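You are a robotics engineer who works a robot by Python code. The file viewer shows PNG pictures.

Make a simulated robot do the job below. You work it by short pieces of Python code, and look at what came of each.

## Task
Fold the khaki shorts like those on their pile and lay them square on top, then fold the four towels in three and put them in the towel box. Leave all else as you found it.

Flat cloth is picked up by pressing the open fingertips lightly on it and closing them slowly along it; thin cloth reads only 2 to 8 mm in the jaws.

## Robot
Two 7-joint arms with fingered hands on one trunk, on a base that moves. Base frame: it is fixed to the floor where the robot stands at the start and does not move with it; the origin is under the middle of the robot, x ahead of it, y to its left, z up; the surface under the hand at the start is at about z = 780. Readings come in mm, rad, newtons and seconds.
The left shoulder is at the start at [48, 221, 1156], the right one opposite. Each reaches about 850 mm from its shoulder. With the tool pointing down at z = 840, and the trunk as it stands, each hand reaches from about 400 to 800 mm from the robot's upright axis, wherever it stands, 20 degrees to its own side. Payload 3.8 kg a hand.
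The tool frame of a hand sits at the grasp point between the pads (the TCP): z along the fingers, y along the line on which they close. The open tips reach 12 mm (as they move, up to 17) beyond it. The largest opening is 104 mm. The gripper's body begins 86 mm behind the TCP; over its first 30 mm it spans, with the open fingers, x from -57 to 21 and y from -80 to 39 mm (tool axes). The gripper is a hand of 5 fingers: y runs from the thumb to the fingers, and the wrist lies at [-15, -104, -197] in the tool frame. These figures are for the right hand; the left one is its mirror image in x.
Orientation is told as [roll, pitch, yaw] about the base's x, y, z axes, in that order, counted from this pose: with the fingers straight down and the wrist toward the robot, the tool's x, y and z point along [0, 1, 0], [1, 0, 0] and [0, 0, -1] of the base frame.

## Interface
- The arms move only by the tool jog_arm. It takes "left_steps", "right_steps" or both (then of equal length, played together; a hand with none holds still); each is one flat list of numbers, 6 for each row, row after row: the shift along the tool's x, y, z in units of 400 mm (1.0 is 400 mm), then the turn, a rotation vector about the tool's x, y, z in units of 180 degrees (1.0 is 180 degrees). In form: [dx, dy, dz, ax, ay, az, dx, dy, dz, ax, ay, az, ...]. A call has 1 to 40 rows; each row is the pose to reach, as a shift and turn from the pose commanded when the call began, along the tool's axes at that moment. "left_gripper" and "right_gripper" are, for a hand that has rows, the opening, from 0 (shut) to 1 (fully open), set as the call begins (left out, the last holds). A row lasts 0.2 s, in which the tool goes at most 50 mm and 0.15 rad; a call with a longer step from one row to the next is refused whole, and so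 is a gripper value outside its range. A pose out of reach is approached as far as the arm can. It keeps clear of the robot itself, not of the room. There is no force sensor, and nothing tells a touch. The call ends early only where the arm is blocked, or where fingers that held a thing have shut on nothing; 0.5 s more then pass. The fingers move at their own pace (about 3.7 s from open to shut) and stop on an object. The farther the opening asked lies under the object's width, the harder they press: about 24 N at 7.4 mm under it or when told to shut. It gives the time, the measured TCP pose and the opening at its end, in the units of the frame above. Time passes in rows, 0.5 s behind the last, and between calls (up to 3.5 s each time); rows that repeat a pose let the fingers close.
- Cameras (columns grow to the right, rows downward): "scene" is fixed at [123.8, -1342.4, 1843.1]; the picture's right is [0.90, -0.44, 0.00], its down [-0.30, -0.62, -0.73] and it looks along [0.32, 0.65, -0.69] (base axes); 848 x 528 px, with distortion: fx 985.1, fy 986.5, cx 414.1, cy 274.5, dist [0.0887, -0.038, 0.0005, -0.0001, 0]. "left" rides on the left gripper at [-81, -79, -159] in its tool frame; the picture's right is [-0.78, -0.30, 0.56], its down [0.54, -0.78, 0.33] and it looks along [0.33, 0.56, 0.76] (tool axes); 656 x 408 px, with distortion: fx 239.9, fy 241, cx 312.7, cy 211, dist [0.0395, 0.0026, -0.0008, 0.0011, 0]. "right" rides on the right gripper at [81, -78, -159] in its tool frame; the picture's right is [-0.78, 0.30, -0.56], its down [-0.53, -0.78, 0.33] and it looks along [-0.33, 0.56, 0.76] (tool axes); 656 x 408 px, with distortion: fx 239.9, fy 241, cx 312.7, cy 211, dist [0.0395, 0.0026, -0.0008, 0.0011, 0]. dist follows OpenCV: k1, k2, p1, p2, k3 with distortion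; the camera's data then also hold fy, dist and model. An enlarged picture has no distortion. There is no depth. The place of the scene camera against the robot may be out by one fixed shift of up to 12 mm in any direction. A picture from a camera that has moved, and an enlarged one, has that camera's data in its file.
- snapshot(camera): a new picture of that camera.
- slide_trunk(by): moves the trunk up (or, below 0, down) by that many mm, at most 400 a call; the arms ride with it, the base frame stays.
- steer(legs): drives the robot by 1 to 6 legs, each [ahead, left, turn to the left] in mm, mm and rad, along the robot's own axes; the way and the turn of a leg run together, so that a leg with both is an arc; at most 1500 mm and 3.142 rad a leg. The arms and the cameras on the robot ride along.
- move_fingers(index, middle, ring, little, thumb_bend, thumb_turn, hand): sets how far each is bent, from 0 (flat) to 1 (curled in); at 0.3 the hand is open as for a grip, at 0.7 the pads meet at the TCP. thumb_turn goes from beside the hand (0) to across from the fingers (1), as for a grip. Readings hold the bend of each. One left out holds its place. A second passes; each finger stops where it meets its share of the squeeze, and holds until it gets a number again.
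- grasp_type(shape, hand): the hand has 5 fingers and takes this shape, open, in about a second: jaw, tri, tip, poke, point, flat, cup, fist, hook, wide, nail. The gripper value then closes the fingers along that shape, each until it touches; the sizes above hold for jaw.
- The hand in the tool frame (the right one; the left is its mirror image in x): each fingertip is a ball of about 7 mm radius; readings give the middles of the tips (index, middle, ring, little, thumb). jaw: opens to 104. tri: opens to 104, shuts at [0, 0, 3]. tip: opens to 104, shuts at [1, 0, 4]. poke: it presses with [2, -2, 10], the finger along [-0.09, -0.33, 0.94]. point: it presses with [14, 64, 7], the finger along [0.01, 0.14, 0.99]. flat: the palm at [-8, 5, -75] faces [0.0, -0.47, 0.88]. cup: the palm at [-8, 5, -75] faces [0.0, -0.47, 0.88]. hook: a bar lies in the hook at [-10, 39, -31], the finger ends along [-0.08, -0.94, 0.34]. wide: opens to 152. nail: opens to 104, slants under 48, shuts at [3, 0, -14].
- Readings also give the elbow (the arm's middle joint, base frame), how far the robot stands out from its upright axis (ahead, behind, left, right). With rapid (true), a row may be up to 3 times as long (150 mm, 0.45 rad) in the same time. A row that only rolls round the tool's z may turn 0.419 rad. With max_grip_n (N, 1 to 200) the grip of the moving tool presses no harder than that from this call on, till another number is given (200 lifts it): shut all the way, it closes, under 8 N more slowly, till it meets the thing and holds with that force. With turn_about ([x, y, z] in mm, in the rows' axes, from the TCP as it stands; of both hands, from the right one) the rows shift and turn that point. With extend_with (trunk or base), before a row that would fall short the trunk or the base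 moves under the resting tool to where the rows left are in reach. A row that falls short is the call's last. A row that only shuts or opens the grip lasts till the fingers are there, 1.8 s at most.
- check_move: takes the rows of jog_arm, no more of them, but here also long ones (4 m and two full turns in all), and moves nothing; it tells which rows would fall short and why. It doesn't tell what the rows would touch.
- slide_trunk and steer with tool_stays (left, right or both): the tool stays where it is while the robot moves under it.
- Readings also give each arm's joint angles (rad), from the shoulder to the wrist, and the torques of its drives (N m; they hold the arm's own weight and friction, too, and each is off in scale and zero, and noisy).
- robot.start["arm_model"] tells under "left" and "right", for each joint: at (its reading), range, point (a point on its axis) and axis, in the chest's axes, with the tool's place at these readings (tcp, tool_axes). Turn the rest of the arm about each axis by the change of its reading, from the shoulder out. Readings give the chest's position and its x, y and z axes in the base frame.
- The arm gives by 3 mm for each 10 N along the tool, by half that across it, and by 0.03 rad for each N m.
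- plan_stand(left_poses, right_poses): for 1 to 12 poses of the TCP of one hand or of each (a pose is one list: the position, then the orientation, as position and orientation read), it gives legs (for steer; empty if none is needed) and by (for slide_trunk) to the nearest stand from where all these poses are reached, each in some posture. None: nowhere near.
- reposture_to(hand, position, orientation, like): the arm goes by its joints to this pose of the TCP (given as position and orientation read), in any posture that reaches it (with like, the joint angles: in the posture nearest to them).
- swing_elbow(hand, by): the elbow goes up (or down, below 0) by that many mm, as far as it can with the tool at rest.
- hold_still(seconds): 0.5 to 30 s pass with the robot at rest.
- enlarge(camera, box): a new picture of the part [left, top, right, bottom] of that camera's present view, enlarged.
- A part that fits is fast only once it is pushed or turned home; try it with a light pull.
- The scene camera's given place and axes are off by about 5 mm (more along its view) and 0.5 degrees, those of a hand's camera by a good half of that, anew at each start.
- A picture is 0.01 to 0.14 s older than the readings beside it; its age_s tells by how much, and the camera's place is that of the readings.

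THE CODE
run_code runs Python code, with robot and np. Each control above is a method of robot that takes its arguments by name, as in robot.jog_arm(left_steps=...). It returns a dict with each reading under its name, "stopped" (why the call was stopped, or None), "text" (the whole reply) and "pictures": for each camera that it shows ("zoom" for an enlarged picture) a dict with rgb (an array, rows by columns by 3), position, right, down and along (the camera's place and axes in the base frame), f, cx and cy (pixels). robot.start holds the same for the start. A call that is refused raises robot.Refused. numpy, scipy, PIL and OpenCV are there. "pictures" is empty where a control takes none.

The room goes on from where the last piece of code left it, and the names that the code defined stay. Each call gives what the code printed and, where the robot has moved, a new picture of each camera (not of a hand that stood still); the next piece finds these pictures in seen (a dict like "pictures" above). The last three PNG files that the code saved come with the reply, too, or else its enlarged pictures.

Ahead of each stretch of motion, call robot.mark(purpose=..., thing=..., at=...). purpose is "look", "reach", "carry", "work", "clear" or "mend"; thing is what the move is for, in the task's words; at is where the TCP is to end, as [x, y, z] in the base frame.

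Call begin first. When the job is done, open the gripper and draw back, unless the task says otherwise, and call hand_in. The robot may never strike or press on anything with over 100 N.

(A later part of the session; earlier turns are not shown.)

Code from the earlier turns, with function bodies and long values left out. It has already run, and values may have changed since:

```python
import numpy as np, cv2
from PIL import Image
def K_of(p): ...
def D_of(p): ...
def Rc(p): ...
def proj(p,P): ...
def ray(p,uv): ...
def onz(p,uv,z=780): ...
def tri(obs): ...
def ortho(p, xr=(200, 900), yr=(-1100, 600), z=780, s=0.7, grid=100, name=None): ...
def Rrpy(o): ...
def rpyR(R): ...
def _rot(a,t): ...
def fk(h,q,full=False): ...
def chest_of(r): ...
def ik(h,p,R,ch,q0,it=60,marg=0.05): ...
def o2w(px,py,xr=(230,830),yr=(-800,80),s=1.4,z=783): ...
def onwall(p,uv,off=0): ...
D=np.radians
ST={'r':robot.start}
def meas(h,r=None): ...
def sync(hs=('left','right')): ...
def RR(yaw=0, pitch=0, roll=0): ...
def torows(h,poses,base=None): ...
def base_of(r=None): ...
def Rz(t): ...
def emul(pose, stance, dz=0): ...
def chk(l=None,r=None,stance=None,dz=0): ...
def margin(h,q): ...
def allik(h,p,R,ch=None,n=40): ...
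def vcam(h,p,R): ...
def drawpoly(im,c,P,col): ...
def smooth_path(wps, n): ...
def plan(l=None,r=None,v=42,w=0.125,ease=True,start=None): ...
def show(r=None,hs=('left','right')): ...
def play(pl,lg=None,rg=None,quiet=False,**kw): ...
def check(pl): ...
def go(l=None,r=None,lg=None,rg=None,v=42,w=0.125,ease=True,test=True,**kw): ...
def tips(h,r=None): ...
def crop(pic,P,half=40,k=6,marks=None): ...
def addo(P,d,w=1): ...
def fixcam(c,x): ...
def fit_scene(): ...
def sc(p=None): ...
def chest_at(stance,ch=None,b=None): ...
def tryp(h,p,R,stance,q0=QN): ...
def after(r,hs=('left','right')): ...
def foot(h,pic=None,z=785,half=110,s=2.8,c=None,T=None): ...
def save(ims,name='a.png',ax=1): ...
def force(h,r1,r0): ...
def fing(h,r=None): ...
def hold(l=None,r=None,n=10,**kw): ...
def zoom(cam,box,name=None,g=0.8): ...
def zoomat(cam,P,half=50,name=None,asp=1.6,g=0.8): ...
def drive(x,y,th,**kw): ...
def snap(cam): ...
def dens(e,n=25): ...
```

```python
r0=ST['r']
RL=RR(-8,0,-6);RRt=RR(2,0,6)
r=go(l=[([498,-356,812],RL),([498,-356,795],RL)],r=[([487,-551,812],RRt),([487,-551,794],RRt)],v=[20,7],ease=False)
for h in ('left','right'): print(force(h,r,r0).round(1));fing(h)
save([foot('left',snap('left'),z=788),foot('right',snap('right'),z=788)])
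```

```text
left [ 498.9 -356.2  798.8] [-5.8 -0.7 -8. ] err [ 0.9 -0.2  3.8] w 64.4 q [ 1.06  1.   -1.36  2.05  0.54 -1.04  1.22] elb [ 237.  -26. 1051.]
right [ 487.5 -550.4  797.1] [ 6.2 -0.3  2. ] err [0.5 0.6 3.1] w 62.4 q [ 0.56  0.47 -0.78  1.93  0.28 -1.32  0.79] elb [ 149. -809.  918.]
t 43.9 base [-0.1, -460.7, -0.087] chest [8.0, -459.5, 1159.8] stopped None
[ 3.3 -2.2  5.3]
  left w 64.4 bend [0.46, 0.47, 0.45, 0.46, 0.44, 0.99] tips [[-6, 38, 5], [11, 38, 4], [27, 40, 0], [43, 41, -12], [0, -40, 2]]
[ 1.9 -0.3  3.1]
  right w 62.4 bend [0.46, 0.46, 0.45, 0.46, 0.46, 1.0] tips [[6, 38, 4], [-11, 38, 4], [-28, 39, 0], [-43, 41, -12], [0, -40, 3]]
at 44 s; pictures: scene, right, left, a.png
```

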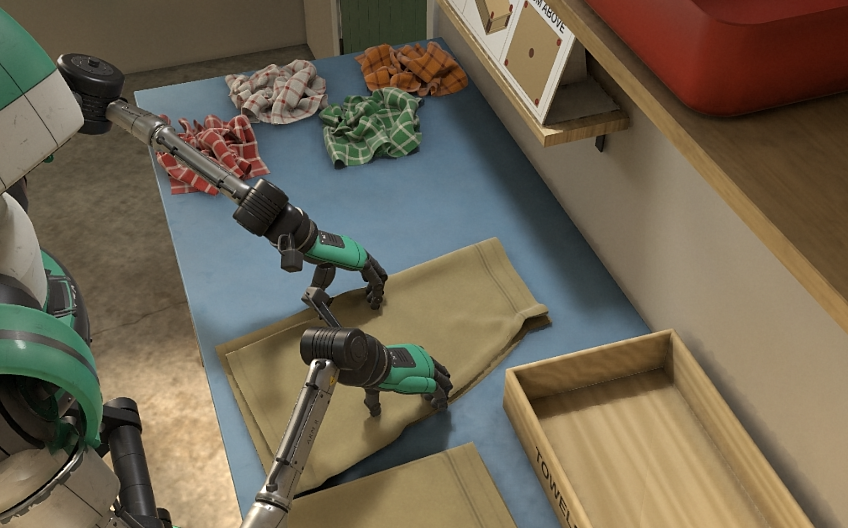

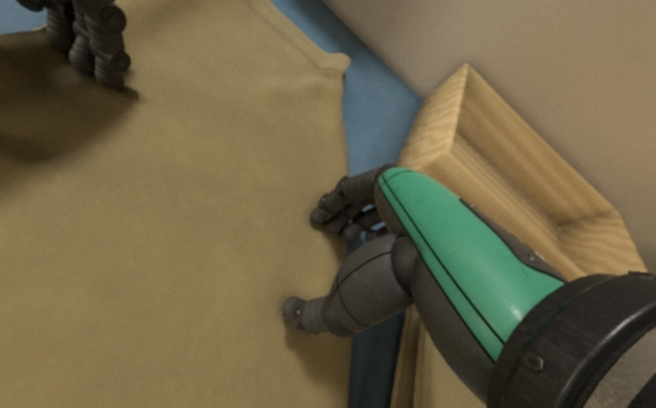

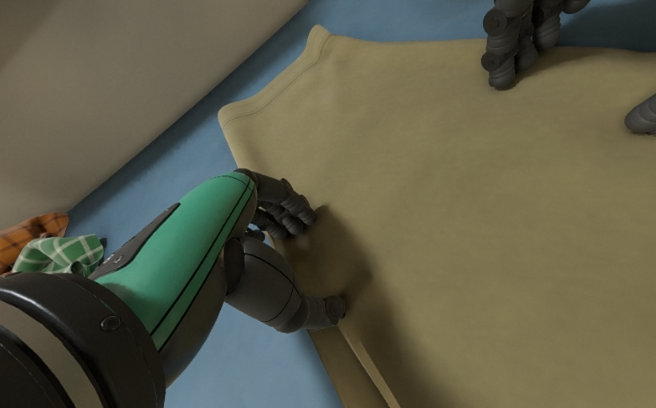

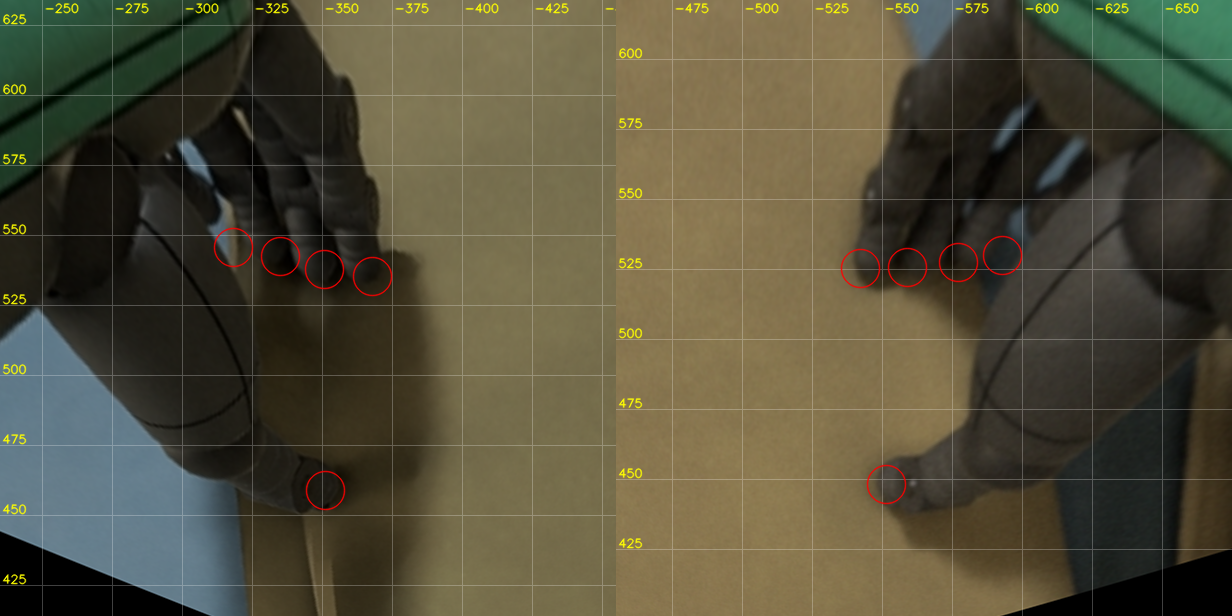

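```python
robot.mark(purpose='work',thing='khaki shorts, pinch the cross fold',at=[498,-356,797])
RL=RR(-8,-1.5,-6);RRt=RR(2,-1.5,6)
r=hold(l=([498,-356,793.5],RL),r=([487,-551,791],RRt),n=2,quiet=True)
r=hold(l=True,r=True,n=8,lg=0,rg=0)
for h in ('left','right'): print(force(h,r,r0).round(1));fing(h)
seen['scene']=robot.snapshot(camera='scene')['pictures']['scene']
save([zoomat('scene',meas('right')[0],45)['g'],zoomat('scene',meas('left')[0],45)['g']],'c.png')
```

```text
left [ 497.6 -356.5  799.2] [-6.  -1.6 -8.1] err [-0.4 -0.5  5.7] w 0.0 q [ 1.06  1.01 -1.36  2.06  0.52 -1.03  1.24] elb [ 235.  -25. 1051.]
right [ 486.5 -548.8  798. ] [ 6.3 -1.9  2.2] err [-0.5  2.2  7. ] w 0.0 q [ 0.54  0.48 -0.78  1.95  0.25 -1.3   0.8 ] elb [ 145. -810.  916.]
t 49.7 base [-0.1, -460.7, -0.087] chest [7.2, -459.0, 1159.7] stopped None
[ 1.8 -1.2  7.6]
  left w 0.0 bend [0.7, 0.71, 0.72, 0.72, 0.63, 1.0] tips [[-6, 2, 4], [8, 2, 5], [27, 0, -2], [44, 2, -13], [-1, -18, 3]]
[ 0.3  1.1 10.5]
  right w 0.0 bend [0.71, 0.71, 0.72, 0.72, 0.62, 1.0] tips [[7, 0, 3], [-13, 1, 4], [-28, 0, 0], [-42, 1, -13], [0, -19, 3]]
at 50 s; pictures: scene, right, left, c.png
```

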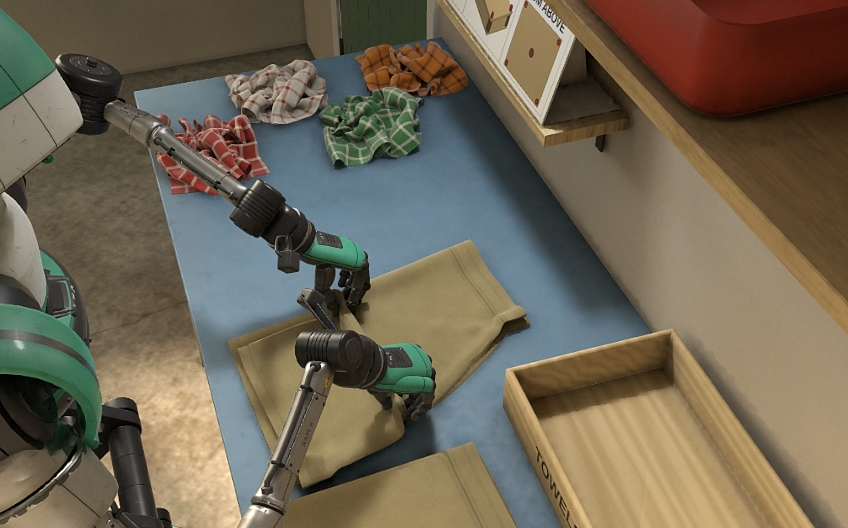

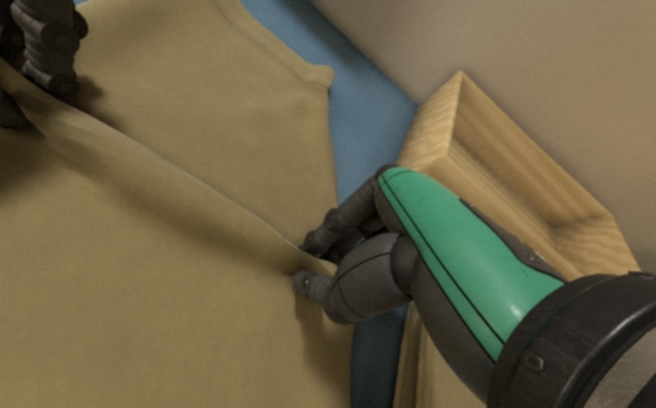

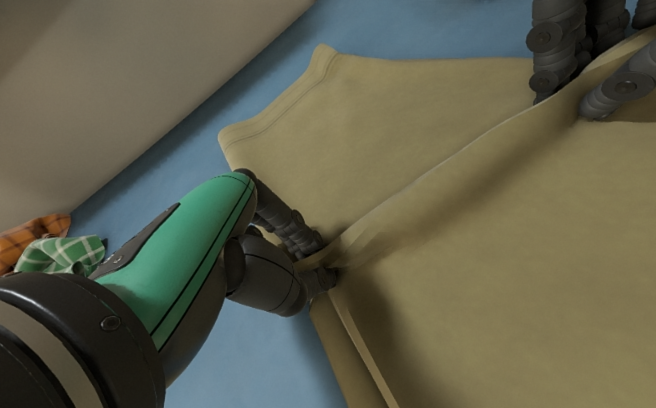

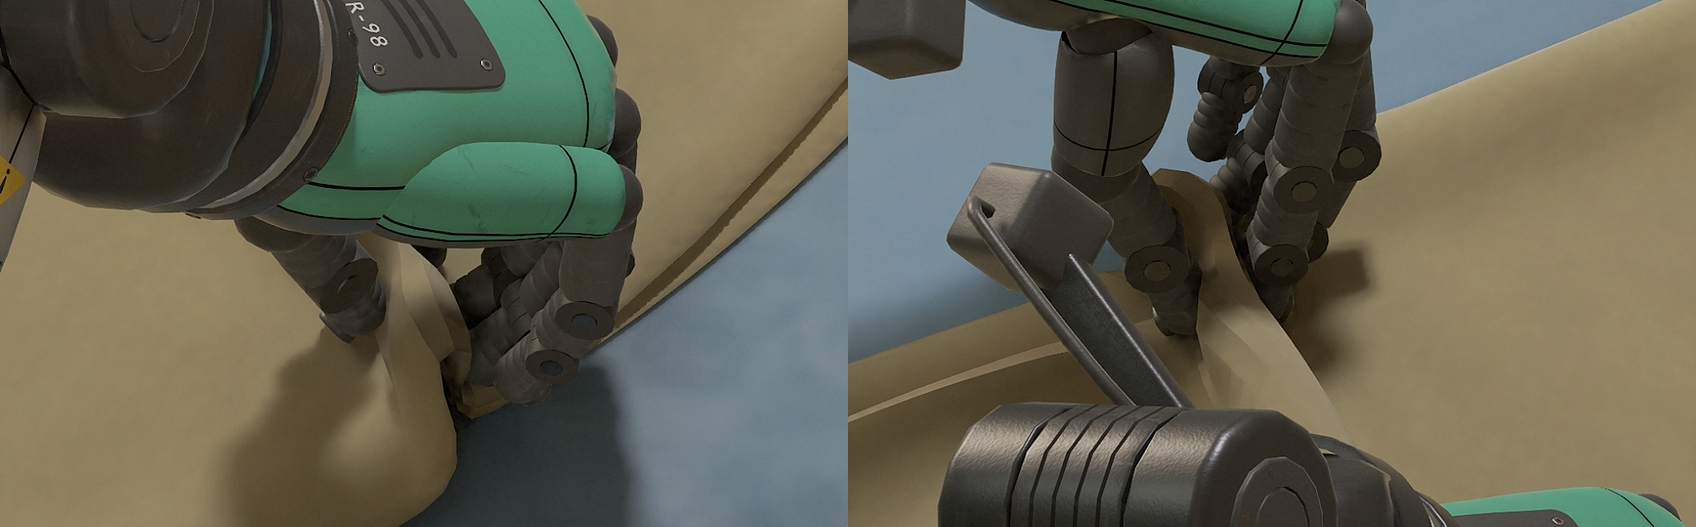

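```python
robot.mark(purpose='carry',thing='khaki shorts to their pile',at=[270,-690,830])
r=go(l=[([498,-355,900],RR(-8,-4,-6))],r=[([487,-552,900],RR(2,-4,6))],v=22)
for h in ('left','right'): fing(h)
zoom('scene',[230,200,590,480],'a.png');
```

```text
left [ 498.  -355.5  899.7] [-6.1 -3.8 -7.9] err [ 0.  -0.5 -0.3] w 0.0 q [ 1.19  1.08 -1.24  2.22  0.71 -1.18  1.18] elb [ 235.  -12. 1083.]
right [ 486.9 -551.7  901. ] [ 6.3 -3.8  2. ] err [-0.1  0.3  1. ] w 0.0 q [ 0.68  0.47 -0.7   2.1   0.36 -1.54  0.8 ] elb [ 178. -812.  937.]
t 51.3 base [-0.1, -460.7, -0.087] chest [9.5, -459.2, 1159.8] stopped None
  left w 0.0 bend [0.7, 0.71, 0.72, 0.72, 0.64, 1.0] tips [[-6, 2, 4], [8, 2, 5], [27, 0, -2], [44, 2, -13], [-1, -18, 3]]
  right w 0.0 bend [0.71, 0.71, 0.72, 0.72, 0.62, 1.0] tips [[7, 1, 4], [-11, 2, 5], [-28, 0, 0], [-42, 1, -13], [1, -17, 2]]
at 51 s; pictures: scene, right, left, a.png
```

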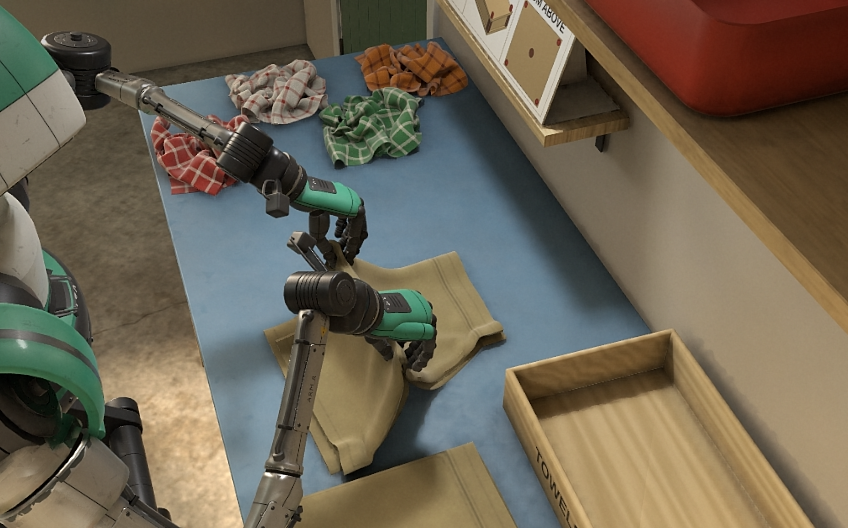

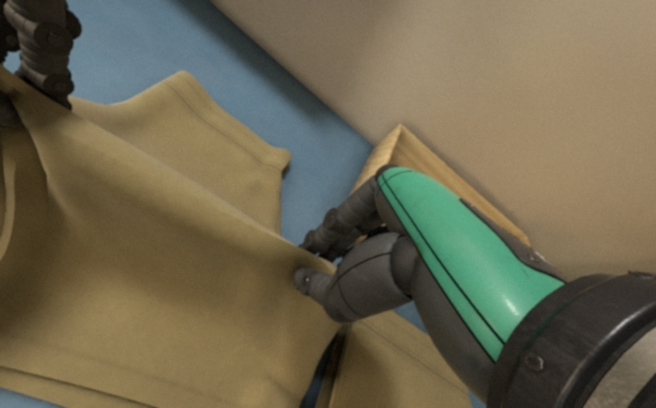

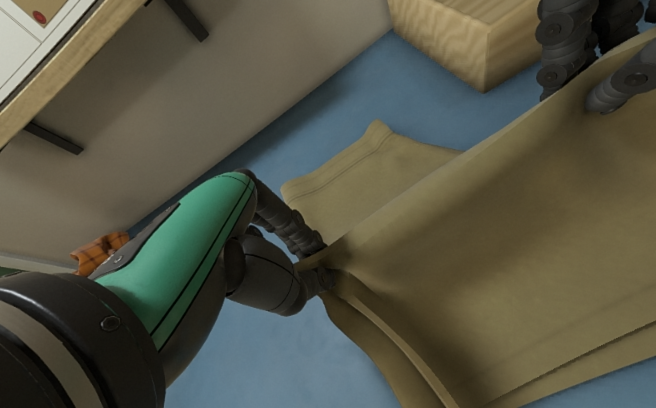

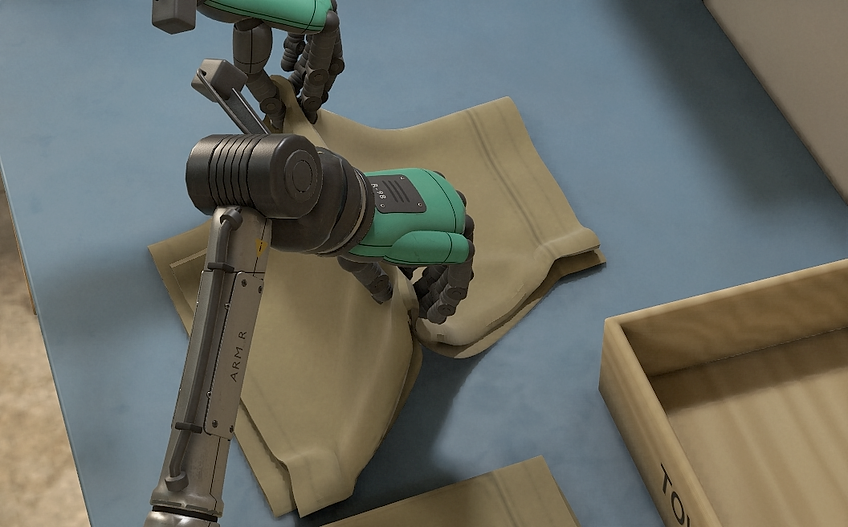

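```python
r=go(l=[([510,-360,1000],RR(-8,-10,-6)),([545,-420,1092],RR(-8,-16,-6))],r=[([499,-557,1000],RR(2,-10,6)),([534,-617,1092],RR(2,-16,6))],v=30,quiet=True)
r=drive(-170,-515,D(-12))
show()
r=go(l=[([470,-660,1092],RR(-8,-18,-6)),([520,-697,1090],RR(-8,-20,-6))],r=[([452,-856,1092],RR(2,-18,6)),([508,-894,1090],RR(2,-20,6))],v=24)
for h in ('left','right'): fing(h)
```

```text
asked [-1.70e+02 -5.15e+02 -2.09e-01] got [-165.6, -510.6, -0.211] None t 56.6
left [ 379.1 -541.1 1091.6] [ -5.8 -15.9 -15. ] err [-1.2 -3.5 -0.4] w 0.0 q [ 1.54  0.8  -1.1   2.09  0.83 -1.46  1.13] elb [ 183. -166. 1132.]
right [ 343.6 -735.4 1092.3] [  6.1 -16.   -5. ] err [-1.5 -3.6  0.3] w 0.0 q [ 1.    0.48 -0.45  2.09  0.57 -1.69  0.64] elb [  24. -906. 1006.]
t 56.6 base [-165.6, -510.6, -0.211] chest [-157.3, -514.7, 1160.7] stopped None
left [ 518.7 -700.3 1088.5] [ -5.7 -19.8  -7.9] err [-1.3 -3.3 -1.5] w 0.0 q [ 1.66  0.12 -1.24  1.14  0.57 -1.25  1.09] elb [ 215. -360. 1152.]
right [ 506.6 -896.9 1090. ] [  6.2 -19.7   2.1] err [-1.4 -2.9  0. ] w 0.0 q [ 1.28  0.43 -0.36  1.15  0.81 -1.2  -0.06] elb [  63. -903. 1071.]
t 59.4 base [-165.4, -510.5, -0.211] chest [-157.5, -514.8, 1160.9] stopped None
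  left w 0.0 bend [0.7, 0.71, 0.72, 0.72, 0.64, 1.0] tips [[-6, 3, 5], [8, 2, 5], [27, 0, -2], [44, 2, -13], [-1, -17, 3]]
  right w 0.0 bend [0.7, 0.71, 0.72, 0.72, 0.62, 1.0] tips [[7, 2, 5], [-11, 3, 5], [-28, 0, 0], [-42, 1, -13], [1, -16, 1]]
at 59 s; pictures: scene, right, left
```

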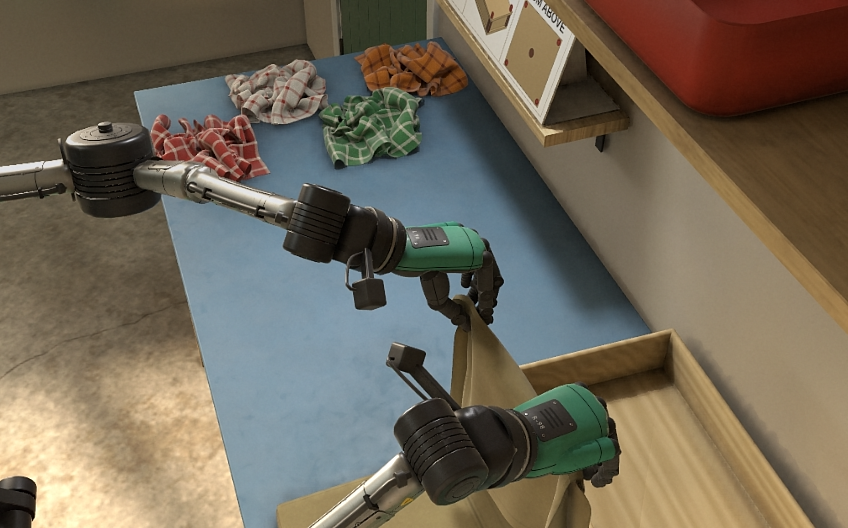

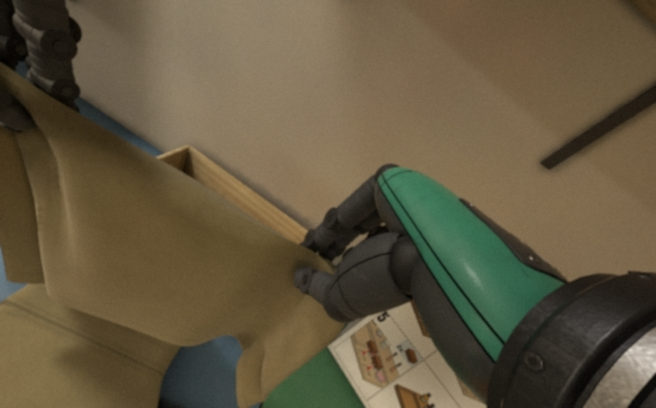

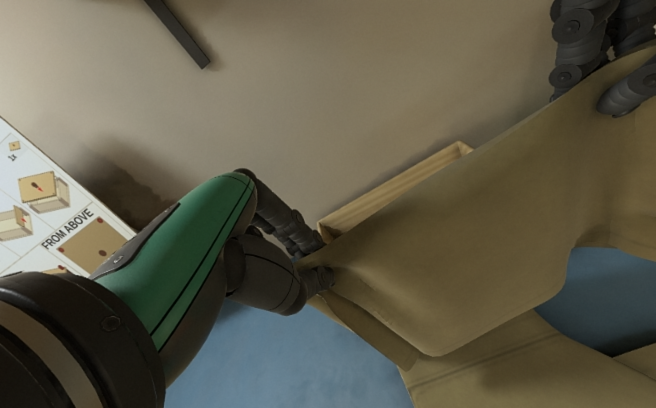

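```python
sync()
za=zoom('scene',[380,280,680,528],'a.png')
zb=zoom('right',[0,60,400,408],'b.png')
zc=zoom('left',[280,150,656,408],'c.png')
print(onz(seen['left'],[[398,366],[533,308]],808).round(),onz(seen['right'],[[28,284],[180,347]],808).round())
```

```text
[[ 527. -664.  808.]
 [ 513. -856.  808.]] [[ 516. -667.  808.]
 [ 511. -858.  808.]]
at 63 s; pictures: a.png, b.png, c.png
```

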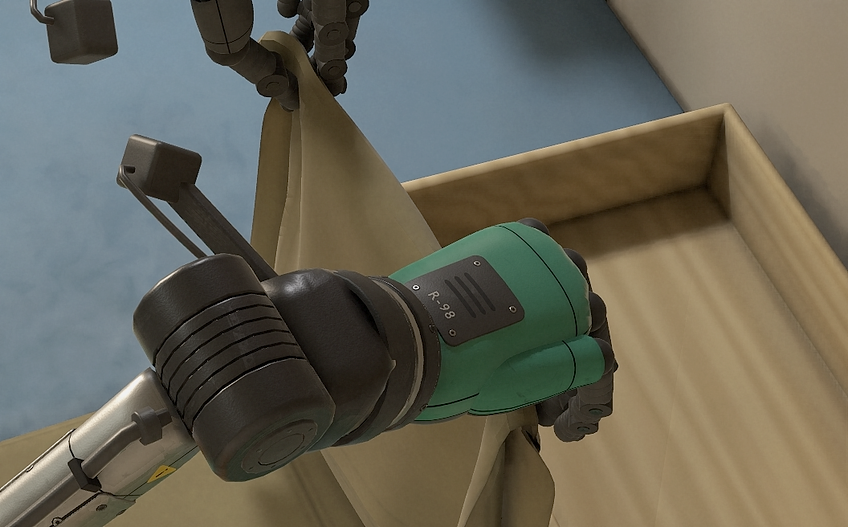

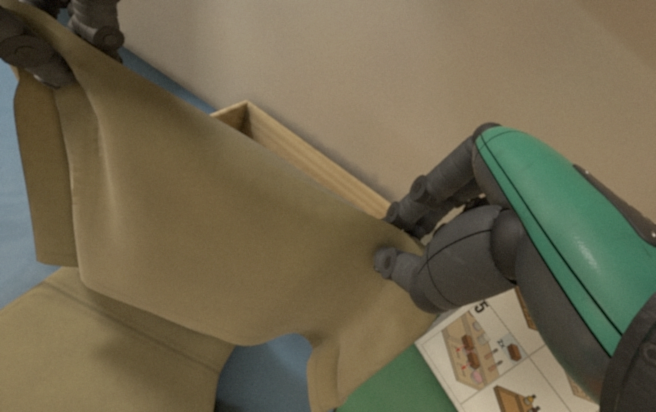

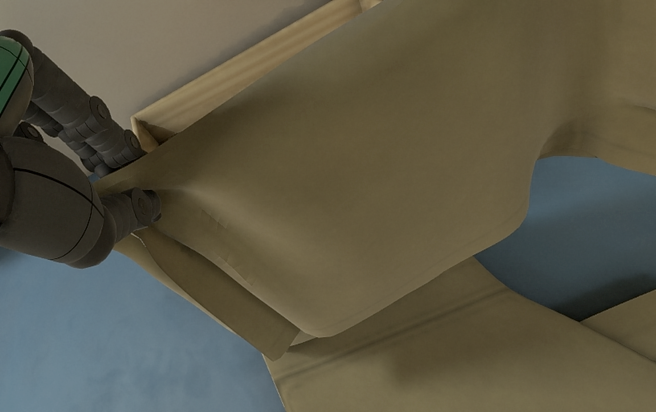

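```python
def pair(x,z,pt,yl=-695): return ([x,yl,z],RR(-9,pt,-6)),([x-15,yl-197,z],RR(0,pt,6))
wp=[pair(521,1062,-20,-698),pair(470,1005,-26,-697),pair(380,915,-36)]
r=go(l=[w[0] for w in wp],r=[w[1] for w in wp],v=18)
```

```text
left [ 380.2 -695.3  916. ] [ -6.  -36.   -8.8] err [ 0.2 -0.3  1. ] w 0.0 q [ 1.29  0.31 -1.58  1.77 -0.12 -1.43  1.67] elb [ 197. -302. 1042.]
right [ 365.9 -892.7  914.9] [  5.8 -36.6   0.1] err [ 0.9 -0.7 -0.1] w 0.0 q [ 0.22  0.66 -0.06  1.91  0.77 -0.6   0.02] elb [-153. -924.  928.]
t 66.1 base [-165.4, -510.5, -0.211] chest [-157.8, -515.0, 1161.1] stopped None
at 66 s; pictures: scene, right, left
```

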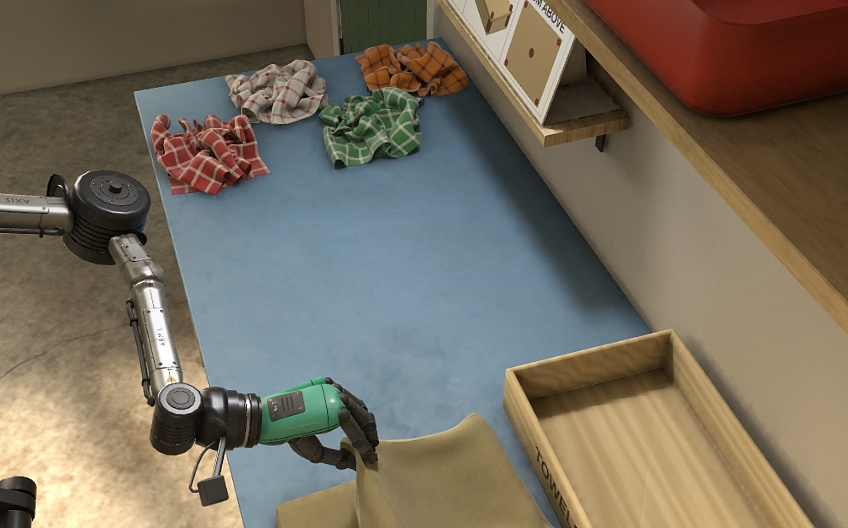

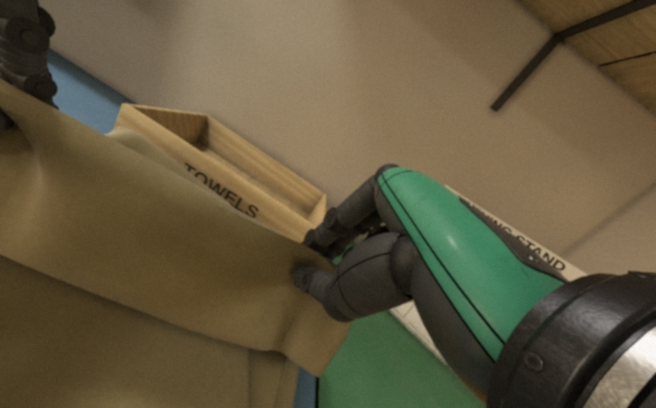

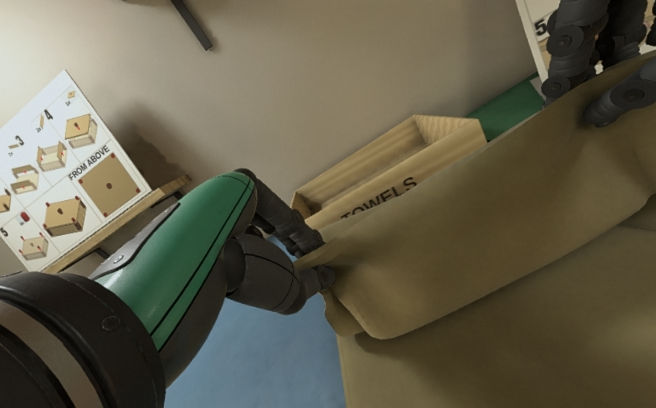

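```python
za=zoom('scene',[270,370,570,528],'a.png')
zb=zoom('right',[0,80,400,408],'b.png')
zc=zoom('left',[280,150,656,408],'c.png')
for z in (815,830,845): print(z,onz(sc(),[[474,412],[492,428],[548,522]],z).round())
```

```text
815 [[ 559. -627.  815.]
 [ 567. -661.  815.]
 [ 559. -814.  815.]]
830 [[ 553. -638.  830.]
 [ 561. -671.  830.]
 [ 553. -821.  830.]]
845 [[ 546. -648.  845.]
 [ 555. -681.  845.]
 [ 546. -829.  845.]]
at 66 s; pictures: a.png, b.png, c.png
```

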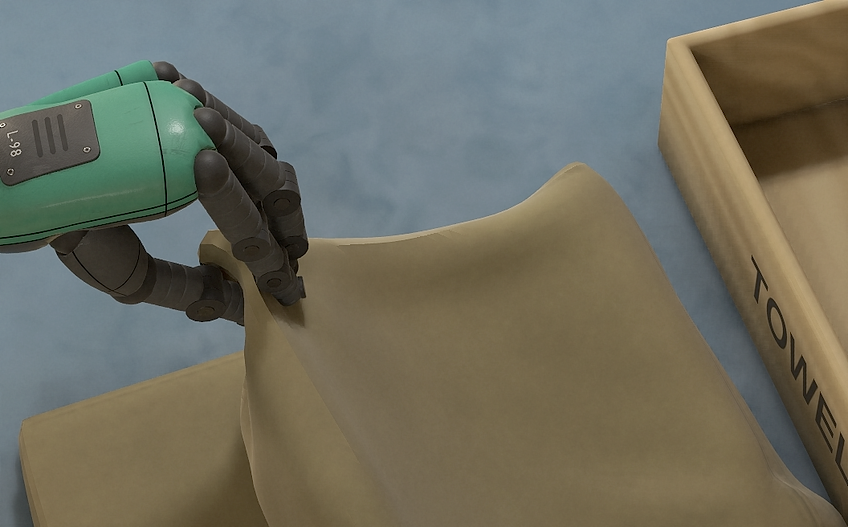

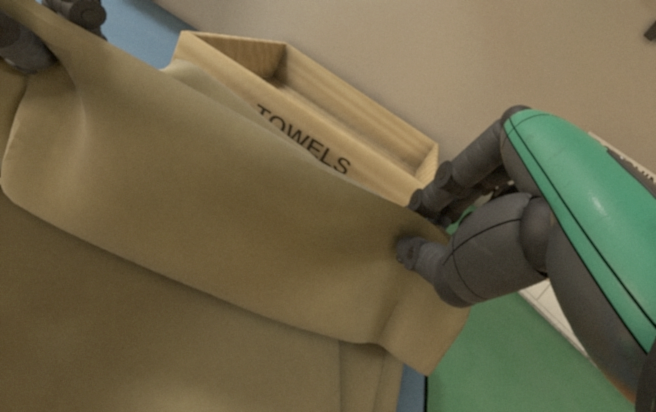

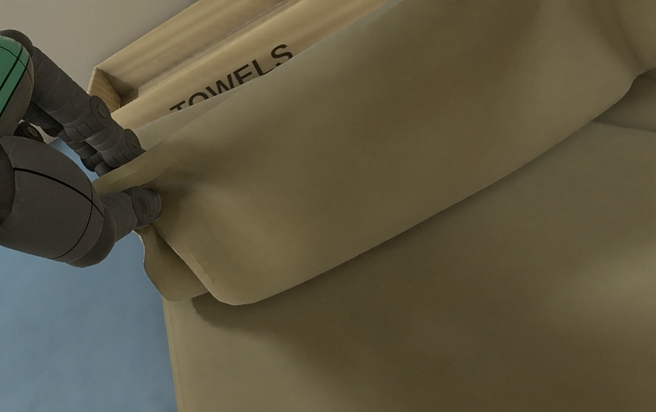

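```python
wp=[pair(335,902,-40),pair(305,872,-44)]
r=go(l=[w[0] for w in wp],r=[w[1] for w in wp],v=14)
za=zoom('scene',[230,370,560,528],'a.png')
```

```text
left [ 305.6 -695.2  872.1] [ -6.3 -44.2  -8.9] err [ 0.6 -0.2  0.1] w 0.0 q [ 1.19  0.26 -1.77  1.83 -0.42 -1.62  1.82] elb [ 180. -314. 1007.]
right [ 290.4 -892.3  871.2] [  5.8 -44.3   0.2] err [ 0.4 -0.3 -0.8] w 0.0 q [-0.21  0.75  0.06  2.03  0.88 -0.2  -0.09] elb [-249. -926.  945.]
t 68.4 base [-165.4, -510.5, -0.211] chest [-157.6, -514.9, 1160.7] stopped None
at 69 s; pictures: scene, right, left, a.png
```

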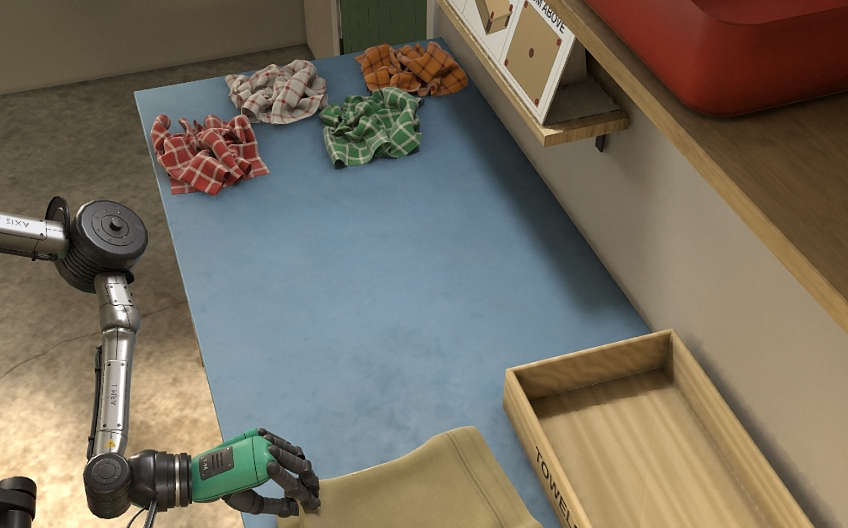

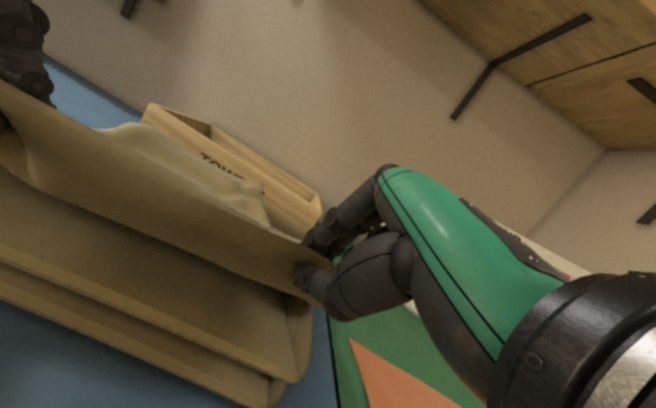

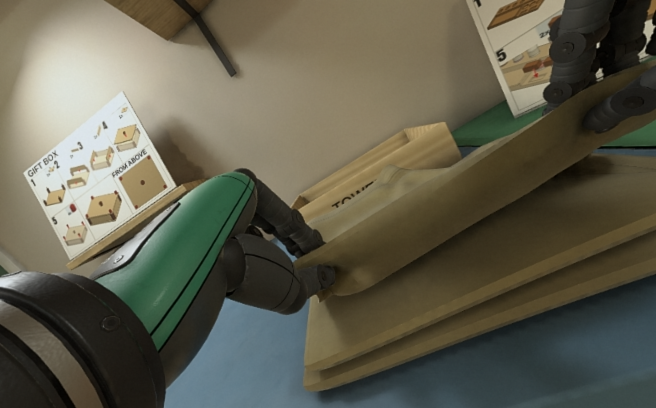

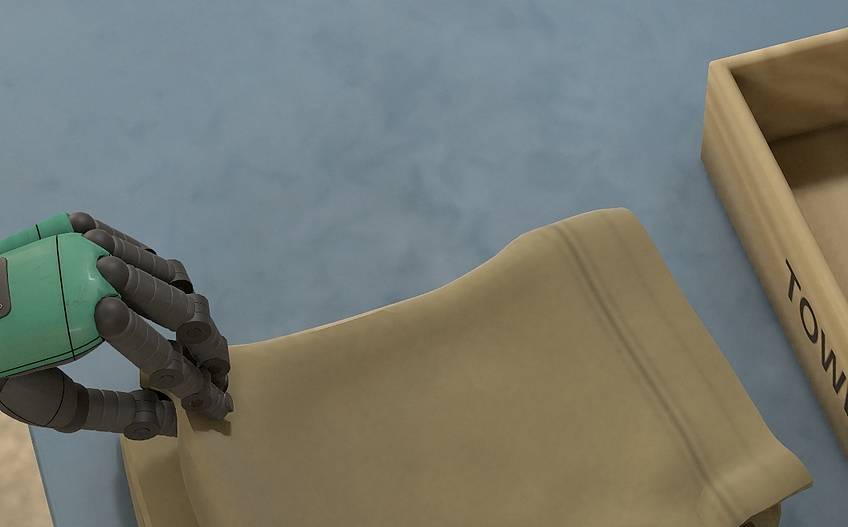

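```python
zb=zoom('right',[60,80,340,255],'b.png')
zc=zoom('left',[270,110,510,260],'c.png')
zas=sc(za)
for z in (820,835): print(z,onz(zas,[[625,208],[812,484],[535,230]],z).round())
print('near-left pile',tri([(seen['left'],[304,366]),(zas,[122,437])]))
print('near-right pile',onz(seen['right'],[[298,382]],806).round(),onz(seen['left'],[[304,366],[656,214]],806).round())
zd=zoom('scene',[400,400,560,528],'d.png')
```

```text
820 [[ 545. -651.  820.]
 [ 546. -830.  820.]
 [ 497. -643.  820.]]
835 [[ 539. -661.  835.]
 [ 540. -838.  835.]
 [ 492. -654.  835.]]
near-left pile (array([ 268.21263919, -657.76727983,  819.32205105]), [6.527941320224953, 6.527941320225])
near-right pile [[ 245. -920.  806.]] [[ 289. -641.  806.]
 [ 263. -877.  806.]]
at 69 s; pictures: b.png, c.png, d.png
```

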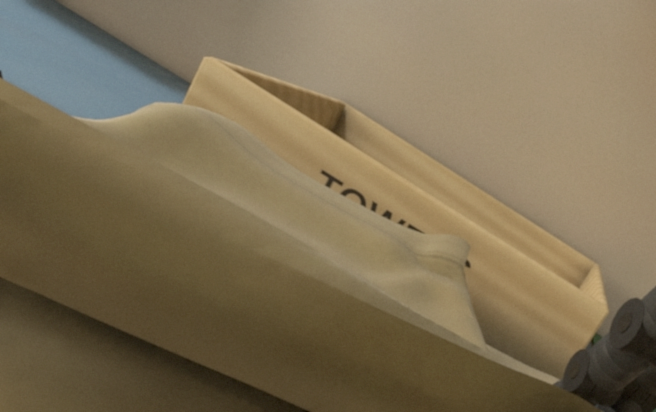

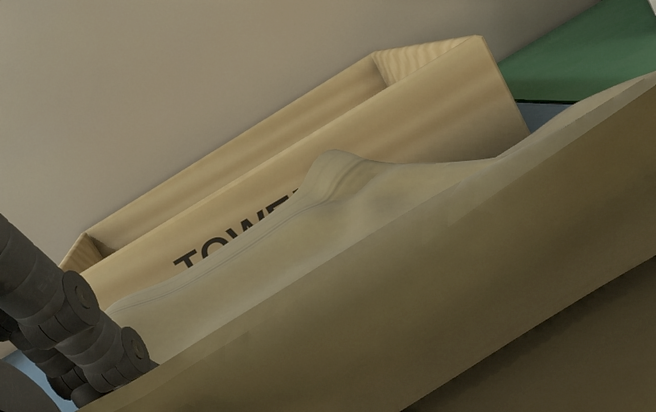

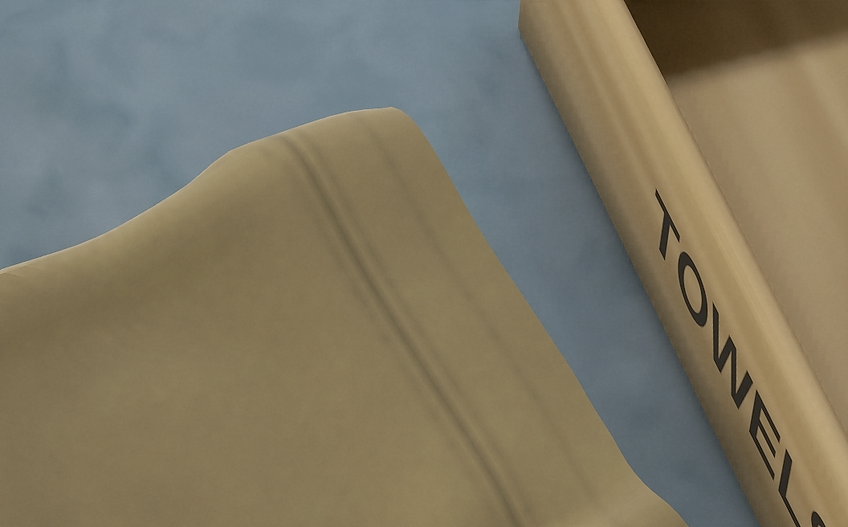

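```python
zd=zoom('scene',[480,478,560,528],'a.png',g=0.6)
zb=zoom('right',[215,165,295,235],'b.png',g=0.7)
zc=zoom('left',[350,150,450,212],'c.png',g=0.7)
zbb=zoom('right',[60,80,340,255]);zcc=zoom('left',[270,110,510,260])
print('corner',tri([(zbb,[463,238]),(zcc,[330,150]),(zas,[812,484])]))
print('hump',tri([(zbb,[157,103]),(zas,[535,230])]))
```

```text
corner (array([ 534.55090988, -839.98919246,  854.51197574]), [5.153541707491301, 3.9976919501524906, 7.015857175476318])
hump (array([ 490.77242637, -652.97304505,  837.79356224]), [2.1518866111970265, 2.1518866111969865])
at 69 s; pictures: a.png, b.png, c.png
```

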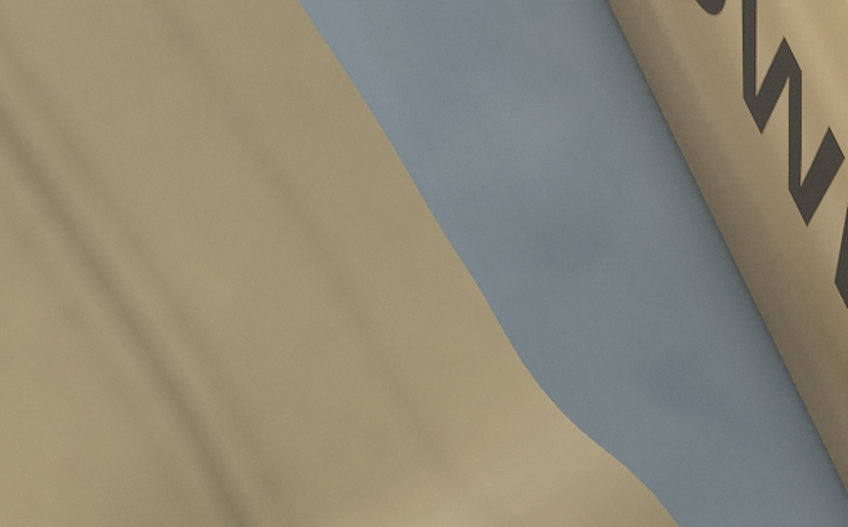

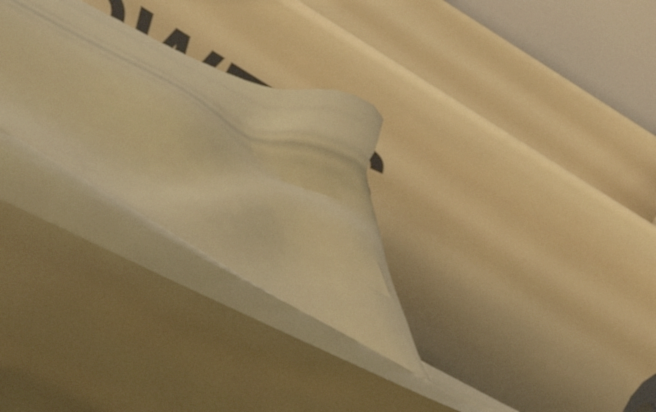

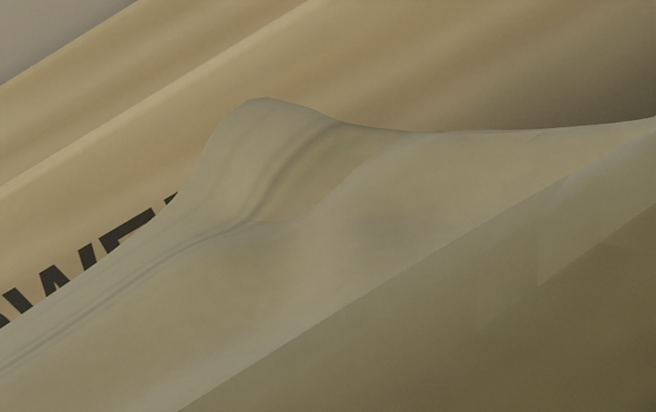

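```python
wp=[pair(293,850,-48),pair(288,836,-50)]
r0=ST['r']
r=go(l=[w[0] for w in wp],r=[w[1] for w in wp],v=10)
for h in ('left','right'): print(force(h,r,r0).round(1))
za=zoom('scene',[230,370,560,528],'a.png')
```

```text
left [ 288.1 -695.9  838.3] [ -6.3 -50.2  -8.8] err [ 0.1 -0.9  2.3] w 0.0 q [ 1.12  0.2  -1.88  1.73 -0.58 -1.67  1.92] elb [ 166. -327.  988.]
right [ 274.2 -892.4  836.8] [  6.  -50.6   0.1] err [ 1.2 -0.4  0.8] w 0.0 q [-0.28  0.86 -0.07  1.93  0.9   0.17 -0.09] elb [-259. -944.  967.]
t 69.9 base [-165.4, -510.5, -0.211] chest [-158.4, -514.5, 1160.8] stopped None
[2.  0.1 3.7]
[3.  1.2 2.1]
at 70 s; pictures: scene, right, left, a.png
```

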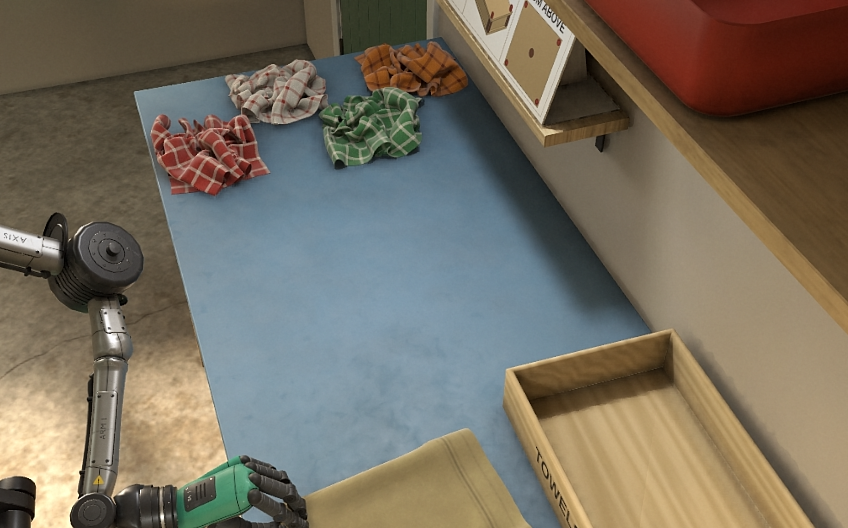

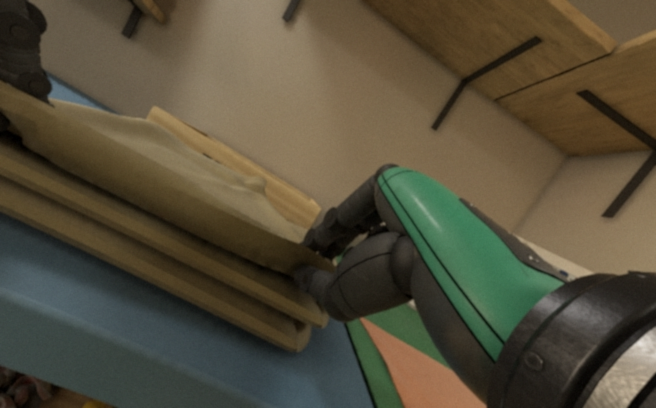

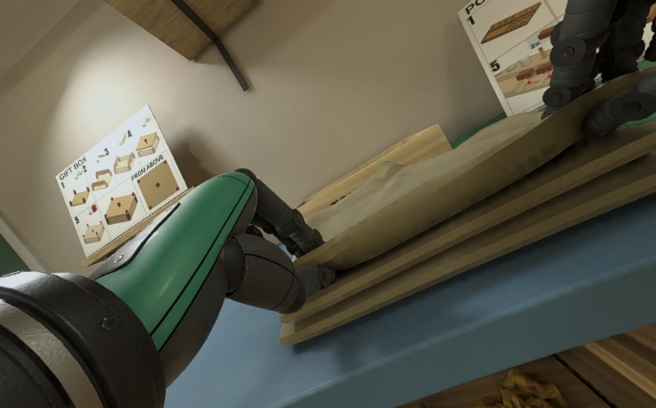

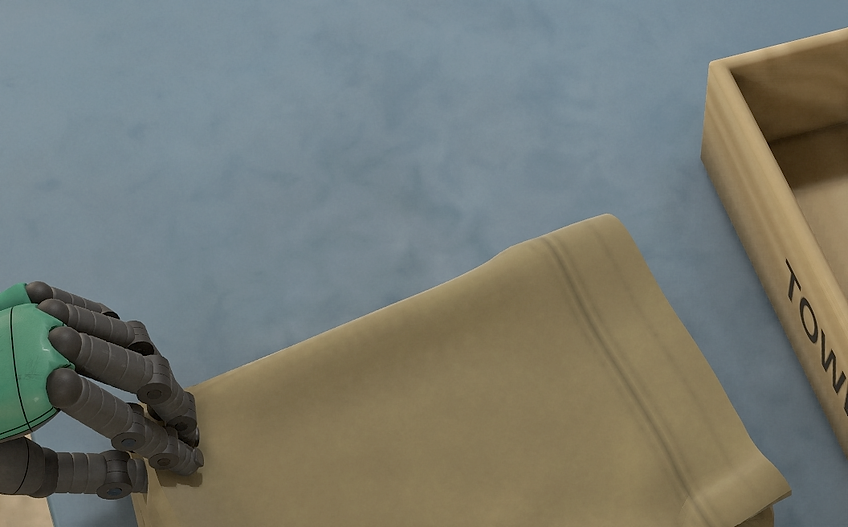

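```python
robot.mark(purpose='clear',thing='khaki shorts on their pile',at=[300,-600,980])
w=pair(286,846,-50)
r=hold(l=w[0],r=w[1],n=4,lg=0.24,rg=0.24,quiet=True)
wp=[pair(250,848,-50),pair(232,875,-46)]
r=go(l=[w[0] for w in wp],r=[w[1] for w in wp],v=16,quiet=True)
r=go(l=[([270,-640,950],RR(-12,-25,-4)),([380,-570,1000],RR(-15,-5,0))],r=[([260,-890,950],RR(0,-25,4)),([370,-880,1020],RR(0,-5,0))],lg=0.5,rg=0.5,v=36)
```

```text
left [ 381.3 -570.3 1000.1] [ -0.1  -5.1 -15. ] err [ 1.3 -0.3  0.1] w 50.7 q [ 1.21  0.51 -0.93  1.92  0.6  -1.66  0.94] elb [ 190. -238. 1044.]
right [ 371.1 -880.3 1019.4] [-0.1 -5.4 -0.1] err [ 1.1 -0.3 -0.6] w 51.9 q [ 0.99  0.74 -0.44  1.74  0.85 -1.47  0.28] elb [ -21. -962. 1030.]
t 76.3 base [-165.4, -510.5, -0.211] chest [-157.5, -515.0, 1160.1] stopped None
at 76 s; pictures: scene, right, left
```

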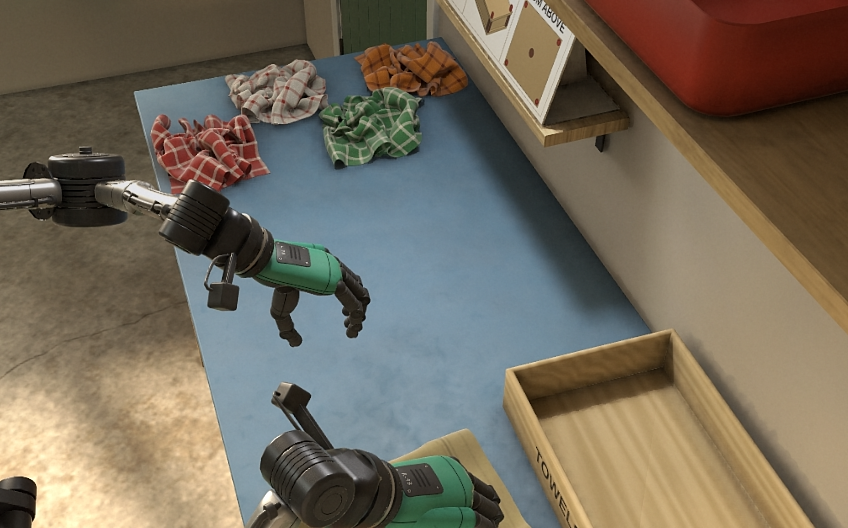

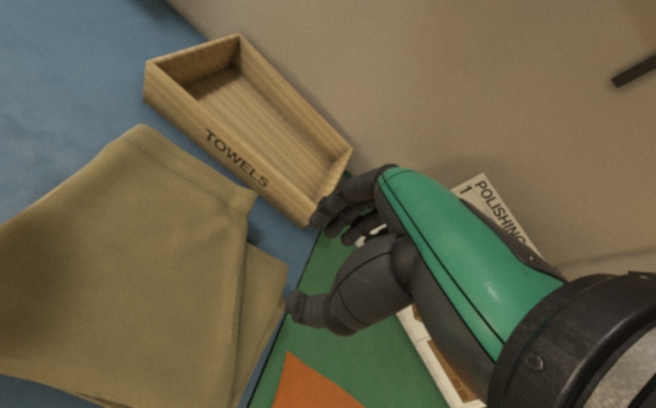

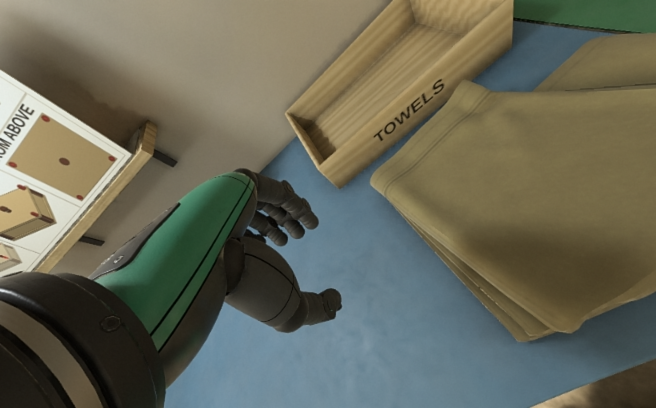

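```python
save([ortho(seen['left'],xr=(180,620),yr=(-1020,-580),s=1.6,grid=50,z=825),ortho(seen['right'],xr=(180,620),yr=(-1020,-580),s=1.6,grid=50,z=825)],'a.png')
zb=zoom('left',[350,60,656,350]);Image.fromarray(zb['g']).resize((zb['g'].shape[1]*2,zb['g'].shape[0]*2),Image.BICUBIC).save('b.png')
zc=zoom('left',[360,160,520,300]);zd=zoom('right',[190,160,310,300])
Image.fromarray(np.hstack([cv2.resize(zc['g'],(800,700),interpolation=cv2.INTER_CUBIC),cv2.resize(zd['g'],(600,700),interpolation=cv2.INTER_CUBIC)])).save('c.png')
```

```text
at 76 s; pictures: a.png, b.png, c.png
```

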